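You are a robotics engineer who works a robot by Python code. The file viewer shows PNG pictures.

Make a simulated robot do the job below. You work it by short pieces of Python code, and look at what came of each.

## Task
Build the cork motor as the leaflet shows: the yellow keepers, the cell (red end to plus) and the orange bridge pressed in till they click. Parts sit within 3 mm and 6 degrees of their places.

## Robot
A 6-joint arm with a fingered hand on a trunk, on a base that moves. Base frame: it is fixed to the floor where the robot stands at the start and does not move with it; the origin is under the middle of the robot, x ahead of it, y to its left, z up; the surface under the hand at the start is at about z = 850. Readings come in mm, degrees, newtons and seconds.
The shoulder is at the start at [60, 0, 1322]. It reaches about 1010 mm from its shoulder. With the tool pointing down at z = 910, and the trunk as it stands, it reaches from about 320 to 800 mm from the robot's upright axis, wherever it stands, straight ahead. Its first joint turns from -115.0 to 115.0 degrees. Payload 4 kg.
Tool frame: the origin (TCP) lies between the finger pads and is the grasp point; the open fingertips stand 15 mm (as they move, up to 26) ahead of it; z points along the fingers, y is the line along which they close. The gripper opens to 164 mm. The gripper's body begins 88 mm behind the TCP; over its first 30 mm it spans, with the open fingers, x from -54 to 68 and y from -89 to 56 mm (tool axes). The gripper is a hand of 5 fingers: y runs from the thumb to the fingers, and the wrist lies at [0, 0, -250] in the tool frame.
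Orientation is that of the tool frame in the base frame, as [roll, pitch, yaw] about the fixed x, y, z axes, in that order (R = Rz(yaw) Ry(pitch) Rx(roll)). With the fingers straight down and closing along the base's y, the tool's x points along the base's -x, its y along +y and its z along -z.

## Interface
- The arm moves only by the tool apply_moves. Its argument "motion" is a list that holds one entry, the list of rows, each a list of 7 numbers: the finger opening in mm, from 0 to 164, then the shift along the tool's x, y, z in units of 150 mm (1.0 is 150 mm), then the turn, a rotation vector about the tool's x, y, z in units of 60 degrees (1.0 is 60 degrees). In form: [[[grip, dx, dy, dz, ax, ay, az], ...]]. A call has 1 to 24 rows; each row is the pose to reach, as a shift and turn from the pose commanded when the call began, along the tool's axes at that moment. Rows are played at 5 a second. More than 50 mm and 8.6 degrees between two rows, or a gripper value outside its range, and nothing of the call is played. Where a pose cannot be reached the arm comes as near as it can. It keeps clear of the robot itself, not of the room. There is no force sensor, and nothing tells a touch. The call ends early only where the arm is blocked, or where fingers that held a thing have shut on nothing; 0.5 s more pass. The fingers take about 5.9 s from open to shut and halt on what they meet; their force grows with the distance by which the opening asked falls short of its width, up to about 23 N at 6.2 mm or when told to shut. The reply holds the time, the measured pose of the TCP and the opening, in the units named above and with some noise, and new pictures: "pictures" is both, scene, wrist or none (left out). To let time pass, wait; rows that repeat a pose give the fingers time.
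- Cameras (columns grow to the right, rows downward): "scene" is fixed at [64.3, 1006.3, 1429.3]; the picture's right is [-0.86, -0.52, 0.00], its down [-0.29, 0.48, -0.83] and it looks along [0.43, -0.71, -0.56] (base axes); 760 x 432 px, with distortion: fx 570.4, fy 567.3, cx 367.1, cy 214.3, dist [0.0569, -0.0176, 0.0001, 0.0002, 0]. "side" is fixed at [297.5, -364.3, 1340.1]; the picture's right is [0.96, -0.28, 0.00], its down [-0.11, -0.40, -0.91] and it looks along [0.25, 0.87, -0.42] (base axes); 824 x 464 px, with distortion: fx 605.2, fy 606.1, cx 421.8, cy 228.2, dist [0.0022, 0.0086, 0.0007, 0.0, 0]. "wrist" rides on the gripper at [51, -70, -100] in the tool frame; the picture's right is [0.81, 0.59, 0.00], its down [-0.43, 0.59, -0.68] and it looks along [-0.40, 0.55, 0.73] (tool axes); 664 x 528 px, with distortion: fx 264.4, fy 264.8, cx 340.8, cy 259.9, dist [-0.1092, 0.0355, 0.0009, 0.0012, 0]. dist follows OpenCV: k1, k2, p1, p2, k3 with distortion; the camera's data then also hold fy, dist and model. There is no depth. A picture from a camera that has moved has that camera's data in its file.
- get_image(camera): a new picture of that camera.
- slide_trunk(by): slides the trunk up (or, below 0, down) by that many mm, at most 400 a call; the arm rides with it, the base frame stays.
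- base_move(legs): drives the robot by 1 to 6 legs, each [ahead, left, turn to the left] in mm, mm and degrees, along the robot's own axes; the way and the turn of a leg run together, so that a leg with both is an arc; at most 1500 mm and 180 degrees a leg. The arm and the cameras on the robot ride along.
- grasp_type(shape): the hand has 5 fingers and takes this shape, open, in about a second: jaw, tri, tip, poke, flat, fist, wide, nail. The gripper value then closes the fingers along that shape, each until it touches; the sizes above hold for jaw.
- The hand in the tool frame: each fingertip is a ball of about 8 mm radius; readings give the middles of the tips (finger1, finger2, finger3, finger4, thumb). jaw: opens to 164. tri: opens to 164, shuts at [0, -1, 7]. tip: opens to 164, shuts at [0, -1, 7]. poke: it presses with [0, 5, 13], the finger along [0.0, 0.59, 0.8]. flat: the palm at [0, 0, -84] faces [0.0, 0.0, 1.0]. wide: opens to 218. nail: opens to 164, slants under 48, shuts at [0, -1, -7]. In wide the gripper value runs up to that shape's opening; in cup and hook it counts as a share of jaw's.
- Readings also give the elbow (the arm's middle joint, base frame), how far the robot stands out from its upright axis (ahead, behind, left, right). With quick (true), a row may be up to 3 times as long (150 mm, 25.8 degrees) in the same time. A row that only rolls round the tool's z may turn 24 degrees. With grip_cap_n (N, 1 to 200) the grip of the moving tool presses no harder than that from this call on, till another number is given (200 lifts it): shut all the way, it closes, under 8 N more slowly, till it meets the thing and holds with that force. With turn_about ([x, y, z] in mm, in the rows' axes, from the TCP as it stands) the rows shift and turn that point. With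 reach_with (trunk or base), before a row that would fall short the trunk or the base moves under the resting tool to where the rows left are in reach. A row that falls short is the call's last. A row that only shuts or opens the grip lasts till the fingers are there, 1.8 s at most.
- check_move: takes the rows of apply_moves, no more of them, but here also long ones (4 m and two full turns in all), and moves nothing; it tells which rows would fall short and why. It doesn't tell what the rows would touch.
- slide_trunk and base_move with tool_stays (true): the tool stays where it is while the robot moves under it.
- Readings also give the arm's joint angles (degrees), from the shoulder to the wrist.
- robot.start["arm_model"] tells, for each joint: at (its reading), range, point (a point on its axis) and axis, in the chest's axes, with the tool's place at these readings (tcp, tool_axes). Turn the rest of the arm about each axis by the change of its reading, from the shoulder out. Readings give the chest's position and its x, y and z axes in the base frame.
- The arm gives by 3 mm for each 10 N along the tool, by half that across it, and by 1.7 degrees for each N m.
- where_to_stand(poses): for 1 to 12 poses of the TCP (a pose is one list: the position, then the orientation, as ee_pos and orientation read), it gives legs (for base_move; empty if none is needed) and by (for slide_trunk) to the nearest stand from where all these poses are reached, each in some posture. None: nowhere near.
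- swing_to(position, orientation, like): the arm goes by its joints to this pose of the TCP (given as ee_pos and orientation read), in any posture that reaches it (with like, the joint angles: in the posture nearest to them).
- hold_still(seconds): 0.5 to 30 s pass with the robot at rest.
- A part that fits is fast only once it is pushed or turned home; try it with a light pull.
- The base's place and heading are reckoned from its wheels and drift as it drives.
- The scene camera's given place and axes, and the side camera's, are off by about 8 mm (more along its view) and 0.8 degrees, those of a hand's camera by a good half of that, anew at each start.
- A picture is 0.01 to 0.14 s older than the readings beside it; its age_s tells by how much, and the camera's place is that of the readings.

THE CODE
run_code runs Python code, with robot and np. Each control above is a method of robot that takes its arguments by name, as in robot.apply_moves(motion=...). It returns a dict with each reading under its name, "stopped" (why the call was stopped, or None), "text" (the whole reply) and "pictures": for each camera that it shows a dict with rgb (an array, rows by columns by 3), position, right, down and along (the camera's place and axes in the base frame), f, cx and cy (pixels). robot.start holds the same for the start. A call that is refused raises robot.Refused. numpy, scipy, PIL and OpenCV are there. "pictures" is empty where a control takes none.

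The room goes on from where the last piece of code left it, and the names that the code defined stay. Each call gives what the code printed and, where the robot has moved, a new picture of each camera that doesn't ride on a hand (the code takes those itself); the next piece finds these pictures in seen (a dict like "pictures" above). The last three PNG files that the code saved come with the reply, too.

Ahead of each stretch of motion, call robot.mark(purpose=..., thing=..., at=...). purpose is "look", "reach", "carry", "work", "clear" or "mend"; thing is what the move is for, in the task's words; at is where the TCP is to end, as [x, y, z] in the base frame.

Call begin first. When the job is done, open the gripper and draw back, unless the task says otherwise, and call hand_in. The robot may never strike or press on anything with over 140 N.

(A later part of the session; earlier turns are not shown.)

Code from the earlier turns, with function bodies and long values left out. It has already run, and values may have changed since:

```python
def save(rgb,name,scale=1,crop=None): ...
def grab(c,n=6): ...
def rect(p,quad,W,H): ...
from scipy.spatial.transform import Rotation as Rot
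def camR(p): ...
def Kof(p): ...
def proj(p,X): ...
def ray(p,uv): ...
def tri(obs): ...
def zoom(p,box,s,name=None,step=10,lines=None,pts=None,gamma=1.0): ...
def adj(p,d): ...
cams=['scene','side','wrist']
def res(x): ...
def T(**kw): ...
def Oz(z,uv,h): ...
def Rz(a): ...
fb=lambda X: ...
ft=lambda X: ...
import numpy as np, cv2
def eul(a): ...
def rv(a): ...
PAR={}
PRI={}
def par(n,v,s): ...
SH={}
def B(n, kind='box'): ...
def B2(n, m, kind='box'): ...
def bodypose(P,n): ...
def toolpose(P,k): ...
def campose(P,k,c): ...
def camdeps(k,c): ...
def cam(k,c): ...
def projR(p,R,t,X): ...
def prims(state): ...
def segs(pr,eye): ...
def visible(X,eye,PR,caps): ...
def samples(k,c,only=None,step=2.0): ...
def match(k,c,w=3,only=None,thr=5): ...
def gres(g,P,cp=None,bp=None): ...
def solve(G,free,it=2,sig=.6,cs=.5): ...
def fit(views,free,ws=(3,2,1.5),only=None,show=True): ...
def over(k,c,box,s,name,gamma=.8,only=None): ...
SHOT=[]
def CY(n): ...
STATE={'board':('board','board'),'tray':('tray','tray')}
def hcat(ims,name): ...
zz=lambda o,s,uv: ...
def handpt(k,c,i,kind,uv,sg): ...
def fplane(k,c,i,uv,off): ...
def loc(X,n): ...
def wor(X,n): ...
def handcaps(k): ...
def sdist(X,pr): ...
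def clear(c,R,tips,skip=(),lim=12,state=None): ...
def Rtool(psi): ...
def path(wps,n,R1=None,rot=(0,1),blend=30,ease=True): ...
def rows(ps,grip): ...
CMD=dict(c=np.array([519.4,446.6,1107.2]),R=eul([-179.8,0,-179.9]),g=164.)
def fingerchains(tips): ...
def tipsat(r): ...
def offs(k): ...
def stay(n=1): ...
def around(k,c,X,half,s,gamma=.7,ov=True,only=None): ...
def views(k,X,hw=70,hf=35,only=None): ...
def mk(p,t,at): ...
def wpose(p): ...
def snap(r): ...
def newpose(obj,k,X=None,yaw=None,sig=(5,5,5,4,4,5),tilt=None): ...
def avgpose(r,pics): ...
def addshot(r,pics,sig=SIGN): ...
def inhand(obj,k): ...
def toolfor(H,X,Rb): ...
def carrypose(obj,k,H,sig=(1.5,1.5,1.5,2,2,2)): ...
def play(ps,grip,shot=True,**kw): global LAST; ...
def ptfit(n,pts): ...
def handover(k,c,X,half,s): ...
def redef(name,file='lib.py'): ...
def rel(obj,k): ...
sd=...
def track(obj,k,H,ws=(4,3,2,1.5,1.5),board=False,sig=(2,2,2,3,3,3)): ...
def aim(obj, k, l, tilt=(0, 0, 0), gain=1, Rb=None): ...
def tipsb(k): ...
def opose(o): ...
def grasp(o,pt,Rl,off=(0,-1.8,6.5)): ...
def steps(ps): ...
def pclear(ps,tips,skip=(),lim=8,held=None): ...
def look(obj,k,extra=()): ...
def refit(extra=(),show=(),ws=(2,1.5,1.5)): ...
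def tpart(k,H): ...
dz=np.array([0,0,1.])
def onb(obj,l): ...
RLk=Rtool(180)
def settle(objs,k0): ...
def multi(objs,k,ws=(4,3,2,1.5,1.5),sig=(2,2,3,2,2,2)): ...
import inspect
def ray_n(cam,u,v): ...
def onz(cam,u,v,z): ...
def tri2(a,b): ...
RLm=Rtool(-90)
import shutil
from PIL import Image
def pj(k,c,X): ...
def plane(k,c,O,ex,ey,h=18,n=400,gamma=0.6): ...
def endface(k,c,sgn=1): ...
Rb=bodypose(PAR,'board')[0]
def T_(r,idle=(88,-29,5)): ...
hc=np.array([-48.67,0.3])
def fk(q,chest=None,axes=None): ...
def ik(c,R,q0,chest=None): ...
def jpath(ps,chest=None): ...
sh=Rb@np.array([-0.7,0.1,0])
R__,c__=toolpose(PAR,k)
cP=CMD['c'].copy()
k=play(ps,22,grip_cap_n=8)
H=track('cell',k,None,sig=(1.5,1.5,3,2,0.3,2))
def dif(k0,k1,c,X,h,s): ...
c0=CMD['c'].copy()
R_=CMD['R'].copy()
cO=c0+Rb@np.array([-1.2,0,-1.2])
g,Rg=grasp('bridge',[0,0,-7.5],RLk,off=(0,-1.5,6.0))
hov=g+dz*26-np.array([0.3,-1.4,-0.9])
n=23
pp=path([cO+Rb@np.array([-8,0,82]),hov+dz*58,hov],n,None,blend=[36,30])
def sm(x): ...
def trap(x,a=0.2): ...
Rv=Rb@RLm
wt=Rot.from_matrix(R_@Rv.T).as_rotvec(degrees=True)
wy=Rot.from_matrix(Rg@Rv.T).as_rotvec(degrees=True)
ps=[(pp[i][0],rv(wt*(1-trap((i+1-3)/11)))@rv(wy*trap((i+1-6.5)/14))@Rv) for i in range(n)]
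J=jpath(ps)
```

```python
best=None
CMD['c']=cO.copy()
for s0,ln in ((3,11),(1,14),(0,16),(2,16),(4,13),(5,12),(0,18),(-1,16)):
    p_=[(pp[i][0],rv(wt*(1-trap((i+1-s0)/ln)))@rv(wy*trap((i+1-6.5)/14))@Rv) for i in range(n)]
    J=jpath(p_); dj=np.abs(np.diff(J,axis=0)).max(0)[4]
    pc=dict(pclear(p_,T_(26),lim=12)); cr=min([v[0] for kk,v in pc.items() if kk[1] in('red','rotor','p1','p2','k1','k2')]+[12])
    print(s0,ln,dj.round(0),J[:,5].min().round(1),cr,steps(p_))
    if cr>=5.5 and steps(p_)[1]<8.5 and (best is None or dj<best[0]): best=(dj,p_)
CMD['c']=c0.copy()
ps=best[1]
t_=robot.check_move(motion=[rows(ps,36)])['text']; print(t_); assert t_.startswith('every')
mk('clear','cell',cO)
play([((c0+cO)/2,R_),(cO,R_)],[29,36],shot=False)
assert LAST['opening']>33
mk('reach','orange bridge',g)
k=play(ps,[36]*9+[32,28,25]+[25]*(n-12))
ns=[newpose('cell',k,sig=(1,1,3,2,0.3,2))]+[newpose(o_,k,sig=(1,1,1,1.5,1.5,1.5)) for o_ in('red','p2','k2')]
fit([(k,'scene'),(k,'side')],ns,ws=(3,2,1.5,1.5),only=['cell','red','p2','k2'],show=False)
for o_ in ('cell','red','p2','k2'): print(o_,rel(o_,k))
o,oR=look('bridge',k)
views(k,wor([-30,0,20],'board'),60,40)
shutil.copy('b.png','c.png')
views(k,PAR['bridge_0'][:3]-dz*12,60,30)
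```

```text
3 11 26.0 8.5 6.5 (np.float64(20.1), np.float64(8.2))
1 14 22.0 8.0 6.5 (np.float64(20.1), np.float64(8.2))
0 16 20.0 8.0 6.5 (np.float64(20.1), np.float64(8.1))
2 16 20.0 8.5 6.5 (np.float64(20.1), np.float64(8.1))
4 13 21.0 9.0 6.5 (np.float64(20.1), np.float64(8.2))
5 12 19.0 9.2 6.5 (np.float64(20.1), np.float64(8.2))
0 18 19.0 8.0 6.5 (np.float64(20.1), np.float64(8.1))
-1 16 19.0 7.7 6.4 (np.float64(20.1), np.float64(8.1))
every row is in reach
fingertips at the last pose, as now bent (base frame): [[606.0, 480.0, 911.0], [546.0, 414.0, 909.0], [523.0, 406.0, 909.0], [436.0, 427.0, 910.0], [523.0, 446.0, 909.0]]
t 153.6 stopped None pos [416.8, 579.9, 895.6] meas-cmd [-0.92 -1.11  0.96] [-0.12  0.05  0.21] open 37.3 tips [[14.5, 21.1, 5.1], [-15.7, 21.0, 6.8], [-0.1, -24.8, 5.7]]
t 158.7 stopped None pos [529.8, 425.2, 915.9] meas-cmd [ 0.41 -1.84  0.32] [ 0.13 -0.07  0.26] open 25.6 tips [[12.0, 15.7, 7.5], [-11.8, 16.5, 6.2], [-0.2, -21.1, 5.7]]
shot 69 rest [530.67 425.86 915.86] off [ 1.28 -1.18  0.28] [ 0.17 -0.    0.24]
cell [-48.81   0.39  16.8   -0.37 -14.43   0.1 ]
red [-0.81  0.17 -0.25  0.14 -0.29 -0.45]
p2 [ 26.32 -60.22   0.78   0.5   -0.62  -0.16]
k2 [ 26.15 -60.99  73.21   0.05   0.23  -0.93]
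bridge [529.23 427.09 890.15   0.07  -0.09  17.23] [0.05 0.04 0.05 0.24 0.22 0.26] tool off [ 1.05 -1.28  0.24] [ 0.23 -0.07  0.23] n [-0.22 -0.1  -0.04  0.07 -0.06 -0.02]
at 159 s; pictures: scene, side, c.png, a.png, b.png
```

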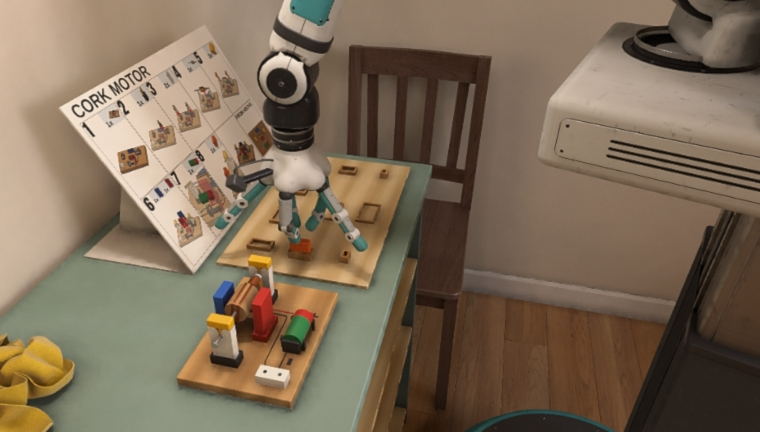

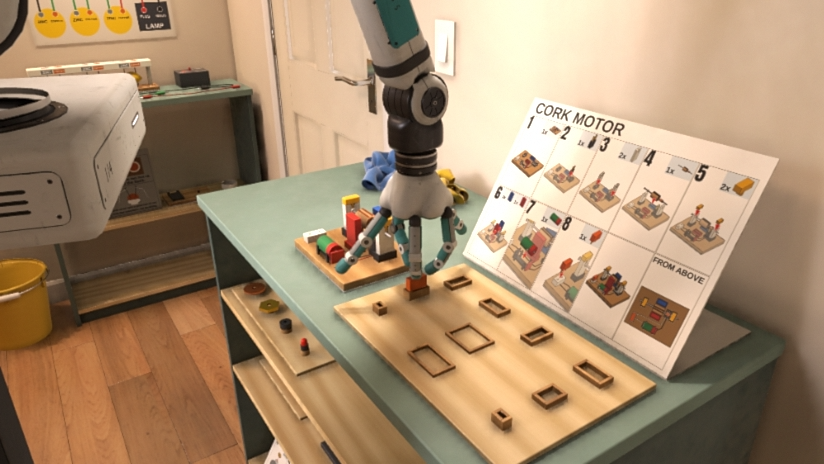

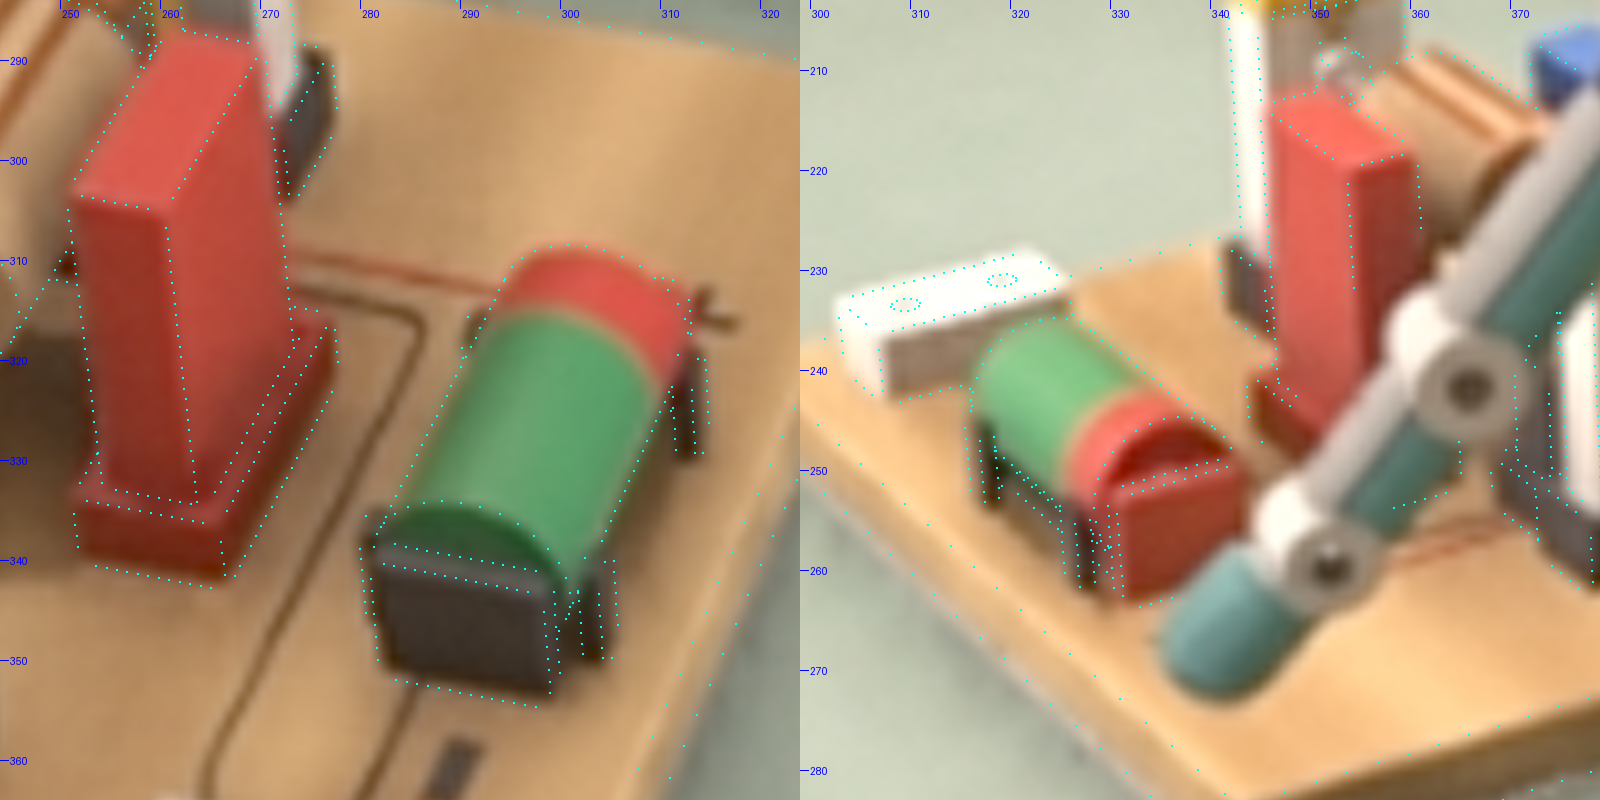

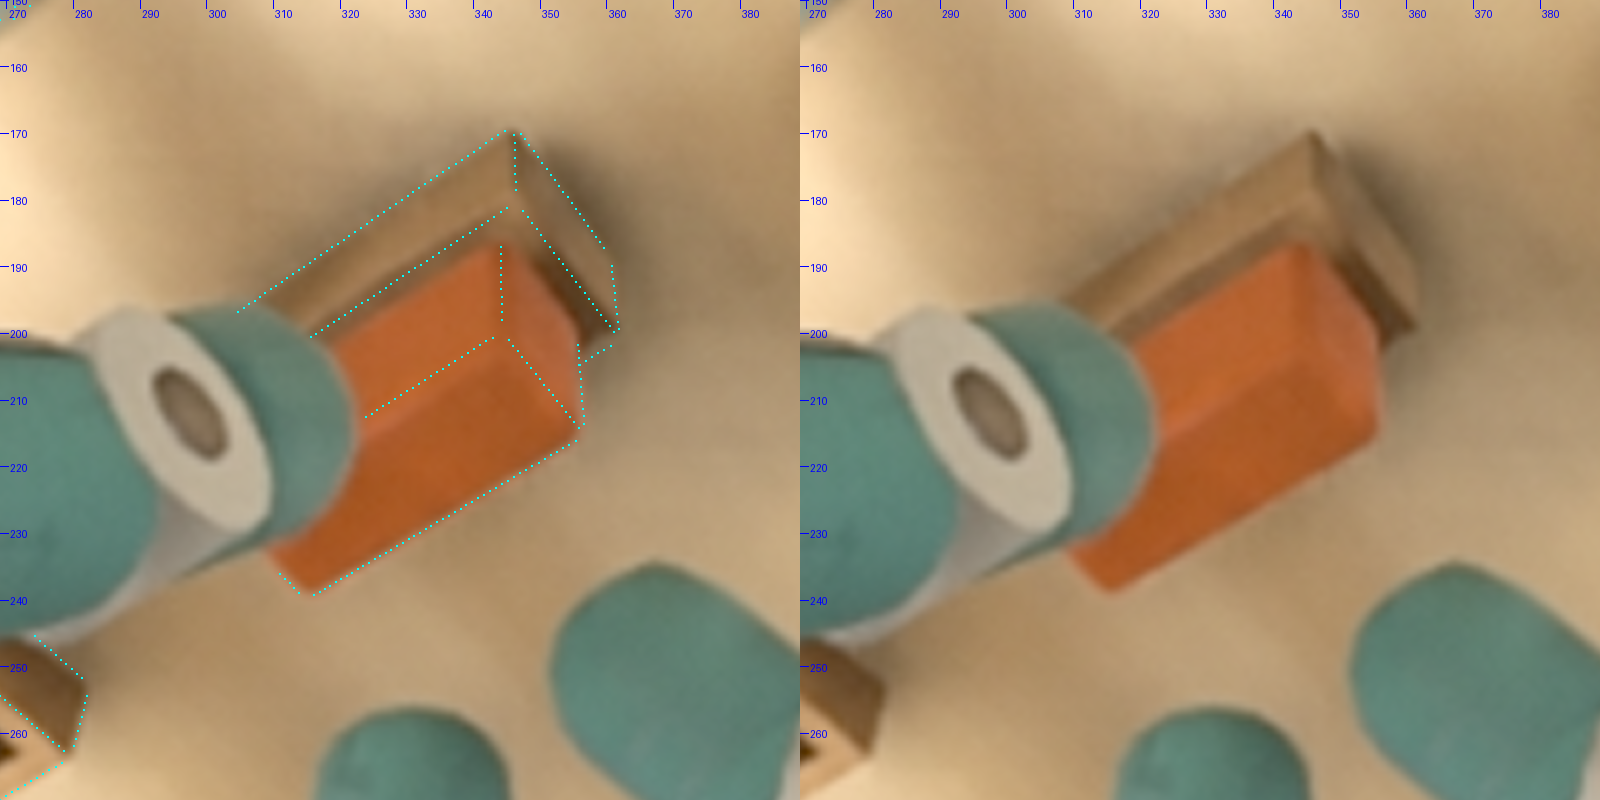

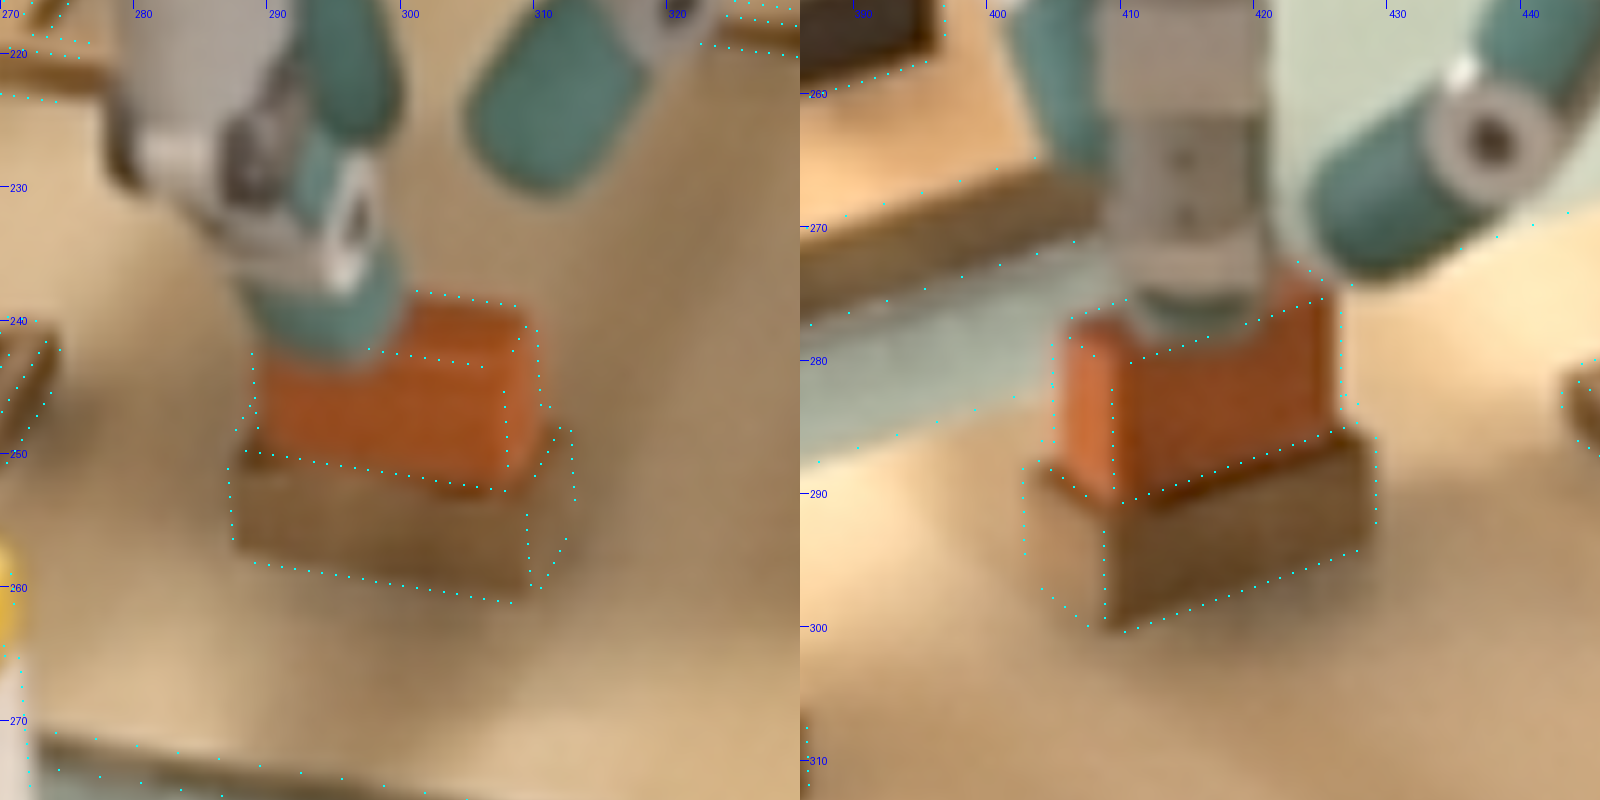

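```python
g,Rg=grasp('bridge',[0,0,-6.3],RLk,off=(0,-1.4,6.0))
gc=g-np.array([0.7,-1.3,-0.4]); Rc=oR.T@Rg
ps=path([gc+dz*11,gc],4,Rc,blend=[5])
print(steps(ps),pclear([(p[0]+o,p[1]) for p in ps],np.array(SHOT[k]['tips']),lim=8))
mk('reach','orange bridge',gc)
play(ps,25,shot=False)
k=play(stay(2),7,grip_cap_n=8)
H=track('bridge',k,None,sig=(1,1,0.5,2,2,2))
print(tpart(k,H))
views(k,PAR['bridge_0'][:3]-dz*12,60,30)
```

```text
(np.float64(8.7), np.float64(0.1)) [((1, 'bridge', 0), (2.7, 2)), ((2, 'bridge', 0), (3.4, 2)), ((1, 'tray', 8), (4.5, 3)), ((4, 'bridge', 0), (5.1, 2)), ((2, 'tray', 8), (6.0, 3)), ((4, 'tray', 8), (7.3, 3))]
t 159.9 stopped None pos [527.8, 425.3, 890.0] meas-cmd [-1.16 -1.76 -0.25] [-0.18 -0.09  0.3 ] open 25.6 tips [[12.0, 15.7, 7.5], [-11.8, 16.5, 6.2], [-0.2, -21.1, 5.7]]
t 161.6 stopped None pos [527.7, 425.2, 890.0] meas-cmd [-1.26 -1.86 -0.25] [-0.18 -0.09  0.3 ] open 13.9 tips [[7.5, 11.6, 6.5], [-7.7, 10.8, 6.3], [-0.3, -13.9, 5.9]]
shot 70 rest [527.79 426.07 890.25] off [-1.17 -0.99  0.01] [-0.12 -0.1   0.32]
(70, 'scene', 1031, 0.18) (70, 'side', 1167, 0.16) (70, 'wrist', 697, 0.26) 
bridge on board [  10.43 -178.99   23.87    0.29    0.43   -0.63] sd [0.17 0.24 0.3  0.8  0.85 0.66] | tool off [-0.79 -0.99 -0.13] [-0.07 -0.27  0.36] | in hand [ 0.47 -1.1  -0.48] 
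[[  7.38 -12.61  -6.77]
 [ -7.84 -12.15  -6.71]
 [ -1.    12.71  -6.53]]
at 162 s; pictures: scene, side, a.png, b.png
```

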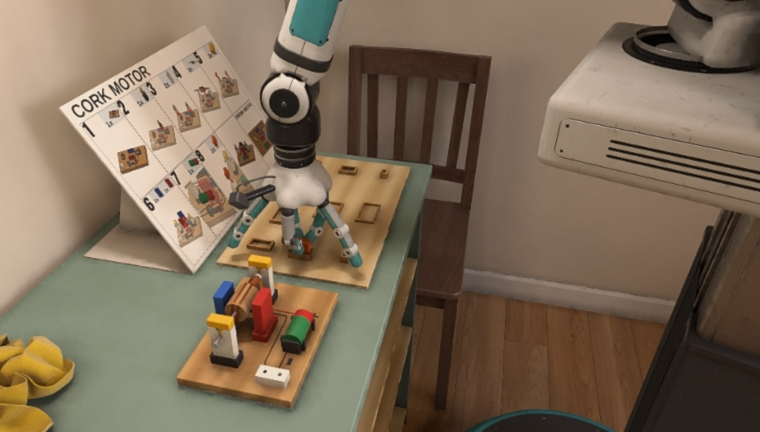

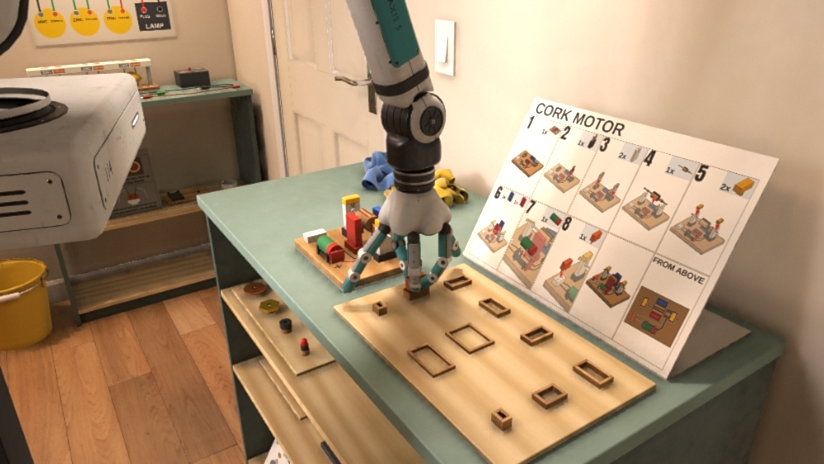

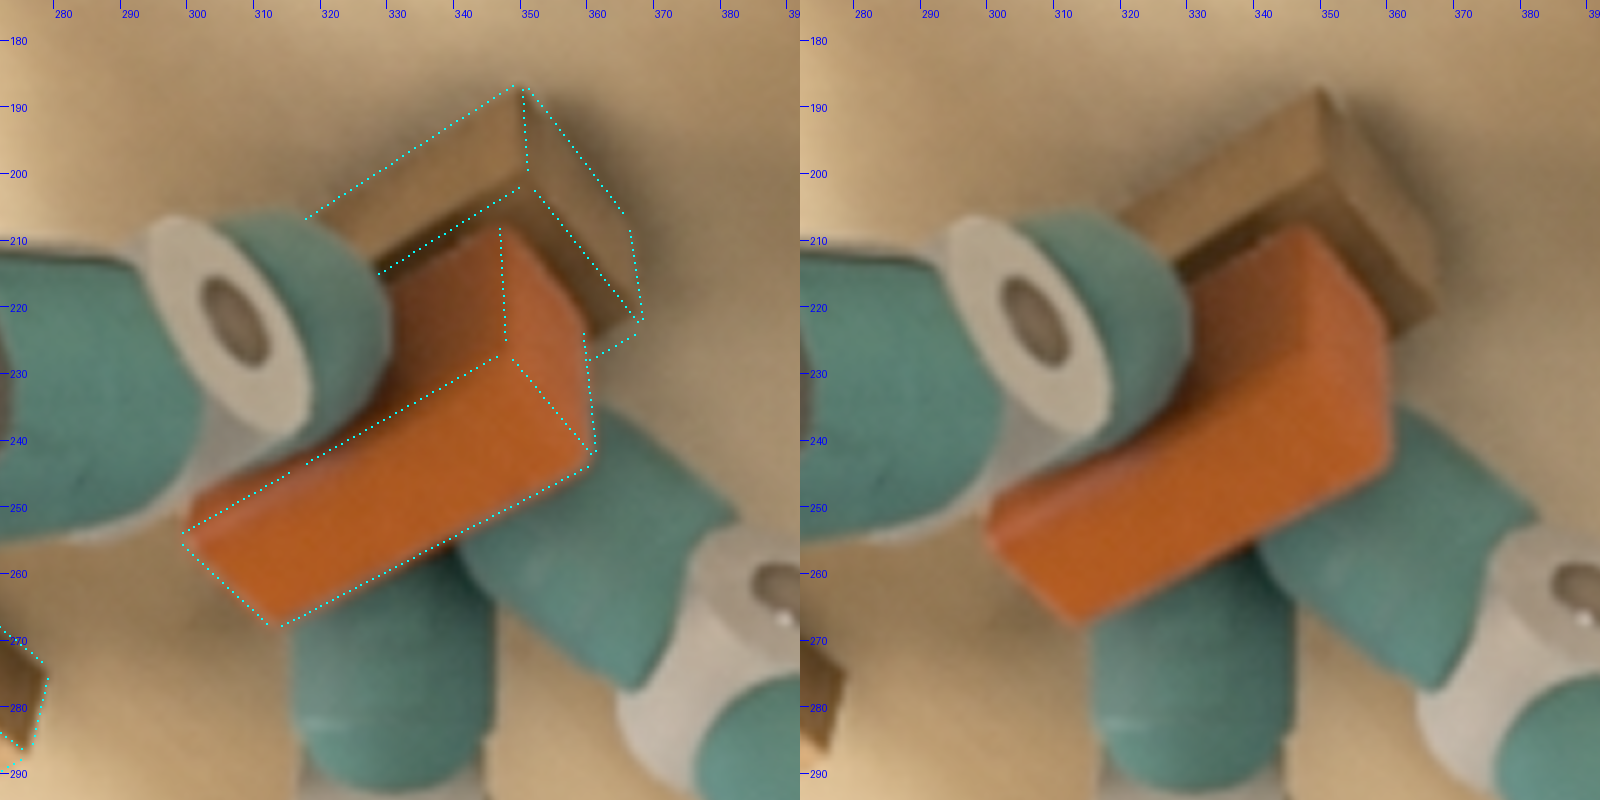

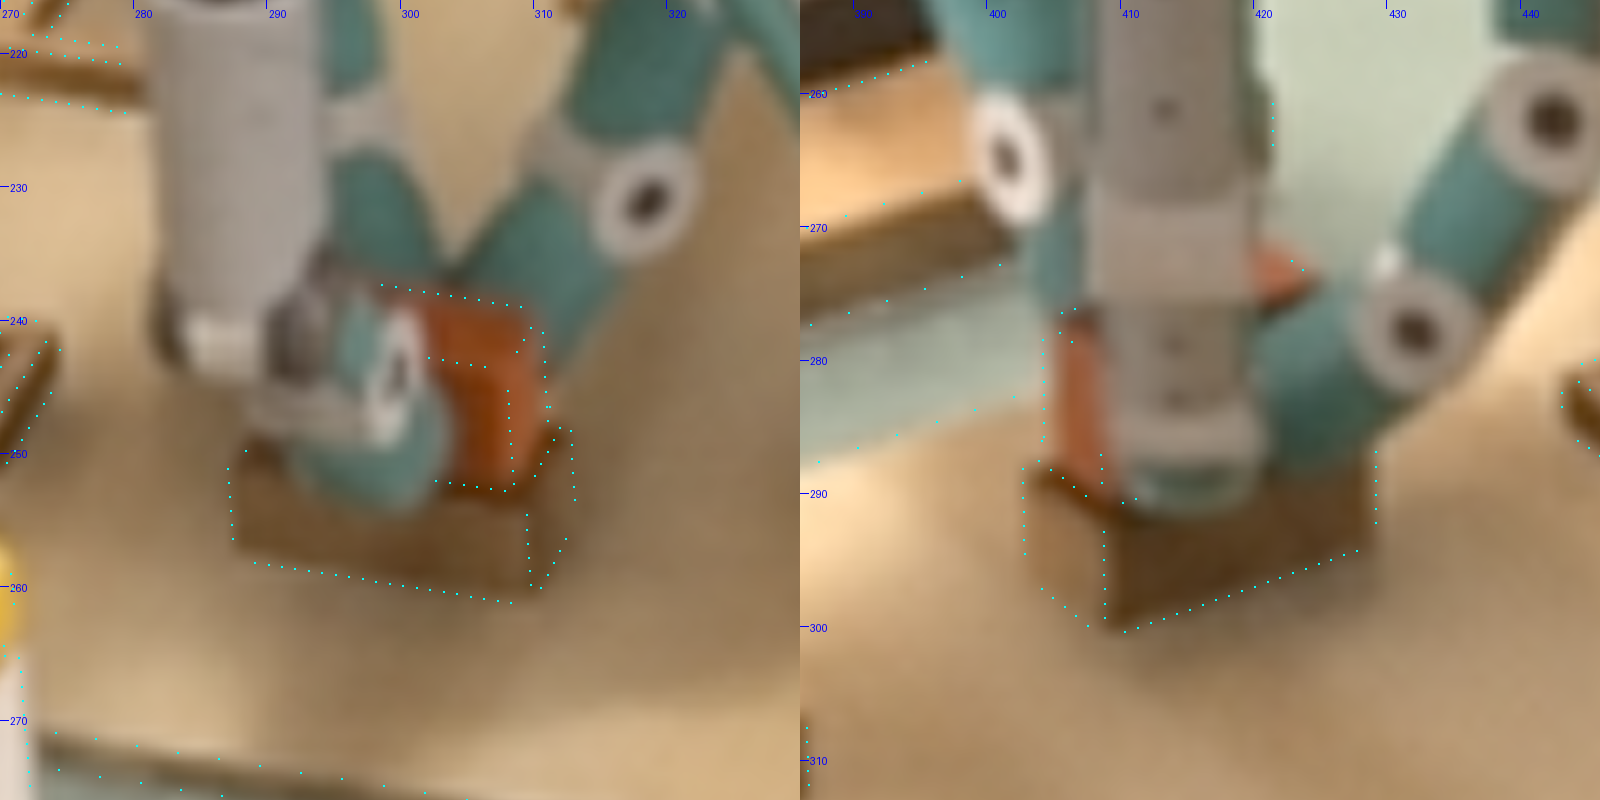

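```python
c0=CMD['c'].copy(); R_=CMD['R'].copy()
hb=PAR['holes'][:2]
mk('carry','orange bridge',wor([hb[0],hb[1]-1,32],'board'))
k=play([(c0+dz*d+Rb@np.array([0.5,0,0])*min(1,d/5),R_) for d in (2.5,7,13,21,30)],7)
print(SH['bridge'][0][1],[PAR[d] for d in SH['bridge'][0][1]])
print(SH['rotor'][1],SH['board'][7])
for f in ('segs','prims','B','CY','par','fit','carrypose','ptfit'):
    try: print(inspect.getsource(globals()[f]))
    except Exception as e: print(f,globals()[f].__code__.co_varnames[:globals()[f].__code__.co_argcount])
H1=track('bridge',k,H,sig=(1,1,1,2,2,2))
views(k,PAR[STATE['bridge'][1]][:3]-dz*22,60,30)
```

```text
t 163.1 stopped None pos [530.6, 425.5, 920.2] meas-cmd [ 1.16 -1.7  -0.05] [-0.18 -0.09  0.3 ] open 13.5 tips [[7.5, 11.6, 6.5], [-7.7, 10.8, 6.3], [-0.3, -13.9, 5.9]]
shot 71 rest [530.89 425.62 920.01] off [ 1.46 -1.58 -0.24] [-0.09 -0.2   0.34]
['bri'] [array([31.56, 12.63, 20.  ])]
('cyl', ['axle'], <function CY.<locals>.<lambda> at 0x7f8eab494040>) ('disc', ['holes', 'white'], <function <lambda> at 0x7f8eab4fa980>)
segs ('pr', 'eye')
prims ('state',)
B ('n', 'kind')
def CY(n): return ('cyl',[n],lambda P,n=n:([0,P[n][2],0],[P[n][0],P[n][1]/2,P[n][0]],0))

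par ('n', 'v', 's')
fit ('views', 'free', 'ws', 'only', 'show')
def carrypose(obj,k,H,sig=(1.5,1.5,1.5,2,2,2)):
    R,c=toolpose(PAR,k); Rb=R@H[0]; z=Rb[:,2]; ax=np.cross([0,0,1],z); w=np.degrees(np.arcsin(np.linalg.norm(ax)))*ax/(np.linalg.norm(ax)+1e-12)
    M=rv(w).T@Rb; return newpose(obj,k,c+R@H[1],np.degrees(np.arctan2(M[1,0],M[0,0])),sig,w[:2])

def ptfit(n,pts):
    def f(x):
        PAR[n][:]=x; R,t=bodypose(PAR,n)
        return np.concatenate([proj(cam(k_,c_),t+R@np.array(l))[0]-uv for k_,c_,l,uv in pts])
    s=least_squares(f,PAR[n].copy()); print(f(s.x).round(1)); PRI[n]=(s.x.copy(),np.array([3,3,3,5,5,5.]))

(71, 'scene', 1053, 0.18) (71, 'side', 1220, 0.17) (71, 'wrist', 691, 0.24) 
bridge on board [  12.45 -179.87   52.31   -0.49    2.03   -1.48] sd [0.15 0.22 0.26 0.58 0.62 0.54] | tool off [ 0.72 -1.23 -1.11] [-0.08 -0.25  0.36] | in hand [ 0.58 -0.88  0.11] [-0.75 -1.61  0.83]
at 163 s; pictures: scene, side, a.png, b.png
```

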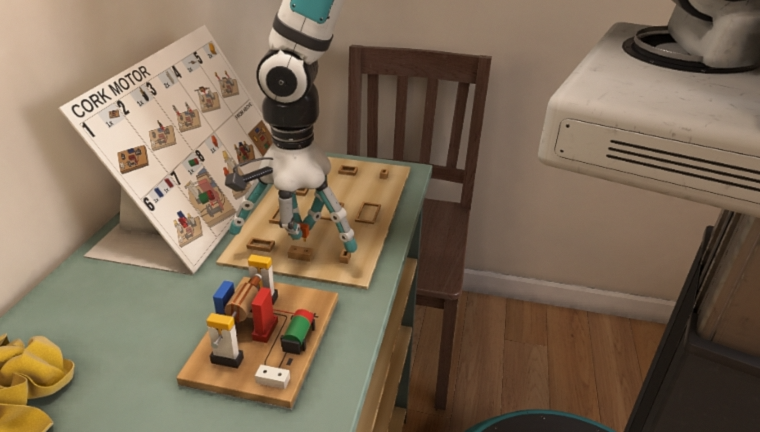

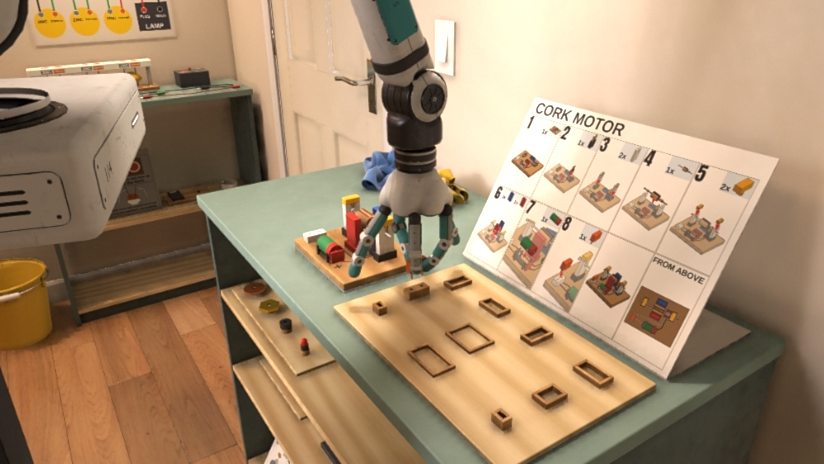

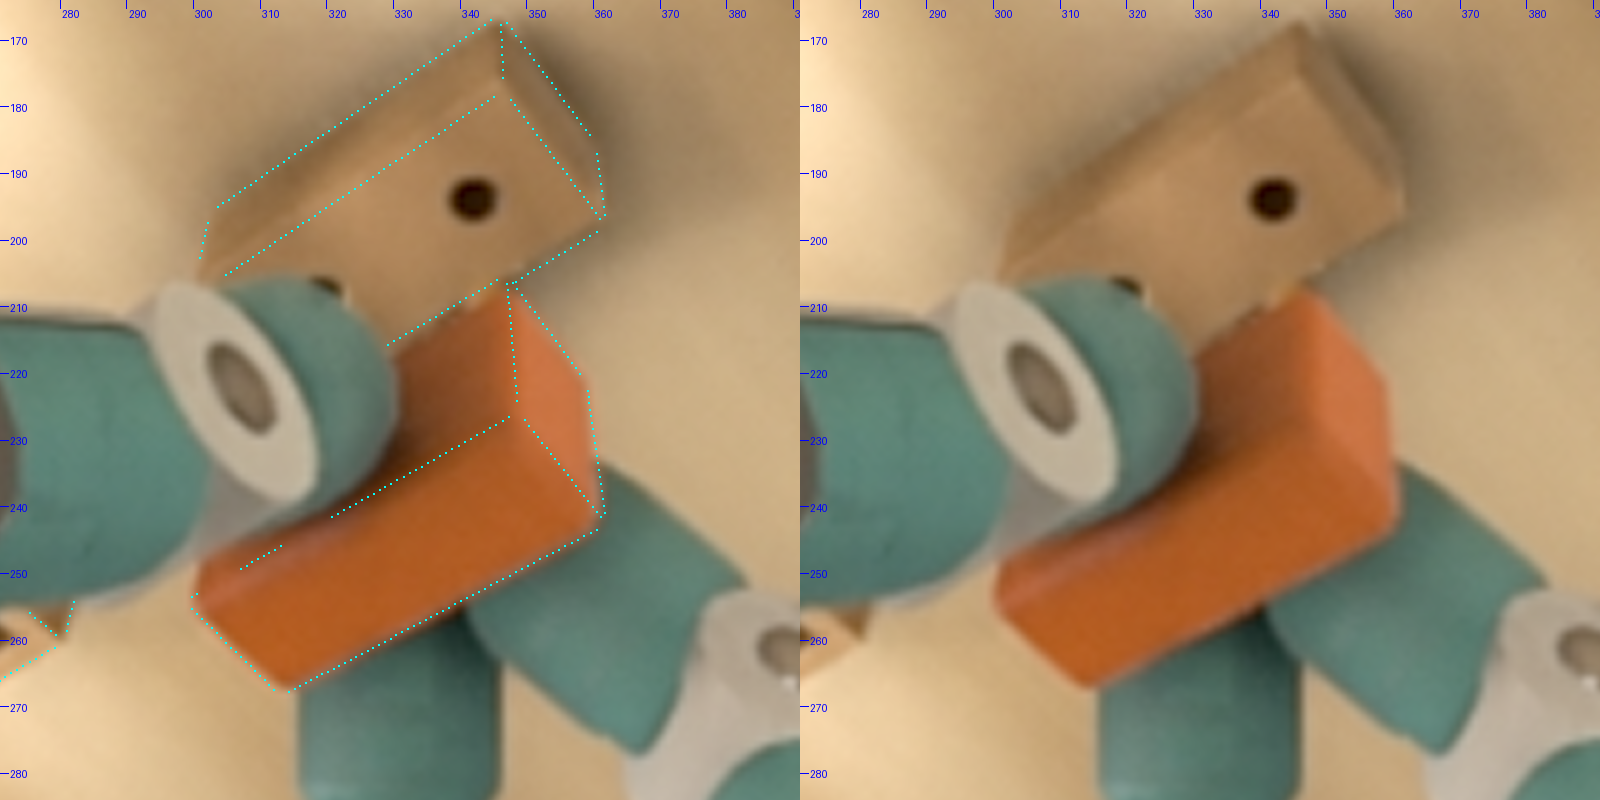

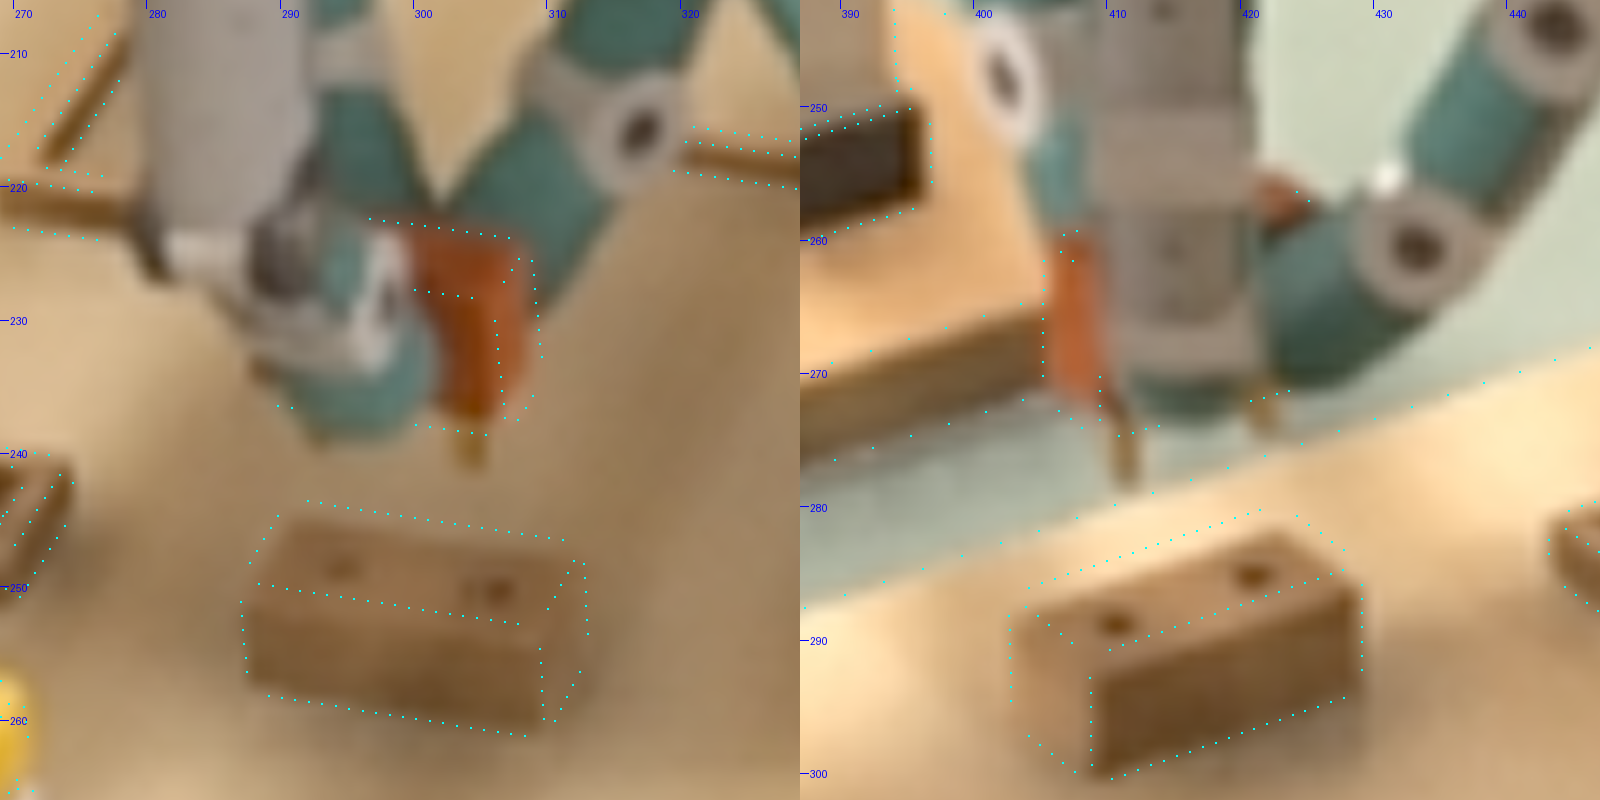

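```python
print(PAR['hbg'],PAR['zg'],PRI['zg'],PRI['bri'],PRI['hbg'],SH['tray'][8][1])
par('zg',[14.2],[1]); par('bri',[31.5,12.7,18.8],[1,1,2])
par('tholes',[PAR['hbg'][0],PAR['hbg'][1],9.5,2.4],[2,2,0.3,0.5])
par('bpin',[9.5,3.2,11.5],[0.1,0.6,2])
for s in (-1,1):
    SH['tray'].append(('disc',['tholes','zg'],lambda P,s=s:([P['tholes'][0]+s*P['tholes'][2],P['tholes'][1],P['zg'][0]],[P['tholes'][3],P['tholes'][3],0.01],0)))
    SH['bridge'].append(('box',['bpin','bri'],lambda P,s=s:([s*P['bpin'][0],0,-P['bri'][2]-P['bpin'][2]/2],[P['bpin'][1]/2,P['bpin'][1]/2,P['bpin'][2]/2],0)))
vs=[(69,c) for c in cams]+[(70,c) for c in cams]+[(71,c) for c in cams]+[(54,'scene'),(54,'side'),(48,'wrist'),(60,'wrist'),(40,'wrist')]
sd=fit(vs,['zg','hbg','tholes','bri','bpin','bridge_0','bridge_70','bridge_71','n69','n70','n71','n48','n60','n40'],ws=(3,2,1.5,1.5),show=False)
for m in ('zg','hbg','tholes','bri','bpin'): print(m,PAR[m],sd[m])
for kk in (69,70,71):
    n_=SHOT[kk]['state']['bridge'][1]; R__,t__=bodypose(PAR,n_); Hh=inhand('bridge',kk)
    L=PAR['bri'][2]+PAR['bpin'][2]
    print(kk,loc(t__,'tray'),PAR[n_][3:],'pin tips',[loc(t__+R__@np.array([s*9.5,0,-L]),'tray') for s in(-1,1)],'inhand',Hh[1],Rot.from_matrix(Hh[0]@RLk).as_rotvec(degrees=True),'tip in hand',Hh[1]+Hh[0]@np.array([0,0,-L]))
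views(k,PAR[STATE['bridge'][1]][:3]-dz*22,60,30)
dif(70,71,'wrist',PAR[STATE['bridge'][1]][:3]-dz*8,55,7).save('c.png')
```

```text
[ -2.58 149.78] [37.74 17.25 17.1 ] (array([36. , 15. , 15.5]), array([2., 2., 2.])) (array([32., 11., 20.]), array([2., 2., 2.])) (array([ -4., 150.]), array([3., 3.])) ['hbg', 'zg']
Traceback (most recent call last):
  File "code103", line 9, in <module>
    sd=fit(vs,['zg','hbg','tholes','bri','bpin','bridge_0','bridge_70','bridge_71','n69','n70','n71','n48','n60','n40'],ws=(3,2,1.5,1.5),show=False)
IndexError: index 2 is out of bounds for axis 0 with size 1
at 163 s; pictures: none, as the robot has not moved
```

```python
par('zg',[37.7,17.6,14.2],[1,1,1])
SH['tray']=SH['tray'][:11]
for s in (-1,1):
    SH['tray'].append(('disc',['tholes','zg'],lambda P,s=s:([P['tholes'][0]+s*P['tholes'][2],P['tholes'][1],P['zg'][2]],[P['tholes'][3],P['tholes'][3],0.01],0)))
print(len(SH['bridge']))
sd=fit(vs,['zg','hbg','tholes','bri','bpin','bridge_0','bridge_70','bridge_71','n69','n70','n71','n48','n60','n40'],ws=(3,2,1.5,1.5),show=False)
for m in ('zg','hbg','tholes','bri','bpin'): print(m,PAR[m],sd[m])
def brep(kk,fr='tray'):
    n_=SHOT[kk]['state']['bridge'][1]; R__,t__=bodypose(PAR,n_); Hh=inhand('bridge',kk)
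    L=PAR['bri'][2]+PAR['bpin'][2]
    print(kk,loc(t__,fr),PAR[n_][3:],'pin tips',[loc(t__+R__@np.array([s*9.5,0,-L]),fr) for s in(-1,1)],'inhand',Hh[1],Rot.from_matrix(Hh[0]@RLk).as_rotvec(degrees=True),'tip in hand',Hh[1]+Hh[0]@np.array([0,0,-L]))
for kk in (69,70,71): brep(kk)
views(k,PAR[STATE['bridge'][1]][:3]-dz*22,60,30)
dif(70,71,'wrist',PAR[STATE['bridge'][1]][:3]-dz*8,55,7).save('c.png')
```

```text
3
zg [37.59 17.59 14.22] [0.19 0.13 0.12]
hbg [ -2.72 149.65] [0.1  0.07]
tholes [ -2.83 149.73   9.48   2.56] [0.15 0.15 0.13 0.1 ]
bri [31.16 12.32 18.66] [0.13 0.1  0.29]
bpin [ 9.51  3.3  11.6 ] [0.1  0.53 1.4 ]
69 [ -2.56 149.74  33.63] [-0.05 -0.03 17.04] pin tips [array([-12.06, 149.73,   3.37]), array([  6.94, 149.71,   3.37])] inhand [-0.51 -1.53 25.47] [-0.23 -0.16  0.33] tip in hand [-0.6  -1.4  55.73]
70 [ -3.53 150.28  34.16] [-0.51 -0.93 16.79] pin tips [array([-12.64, 149.95,   3.78]), array([  6.36, 149.84,   4.02])] inhand [ 0.55 -1.24 -0.7 ] [-0.41  0.66  0.57] tip in hand [ 0.9  -1.02 29.56]
71 [ -1.16 149.97  63.54] [-0.73  0.77 15.97] pin tips [array([-11.16, 149.93,  33.44]), array([  7.83, 149.55,  33.12])] inhand [ 1.12 -1.61 -1.06] [-0.13 -1.04  1.39] tip in hand [ 0.57 -1.55 29.19]
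at 163 s; pictures: a.png, b.png, c.png
```

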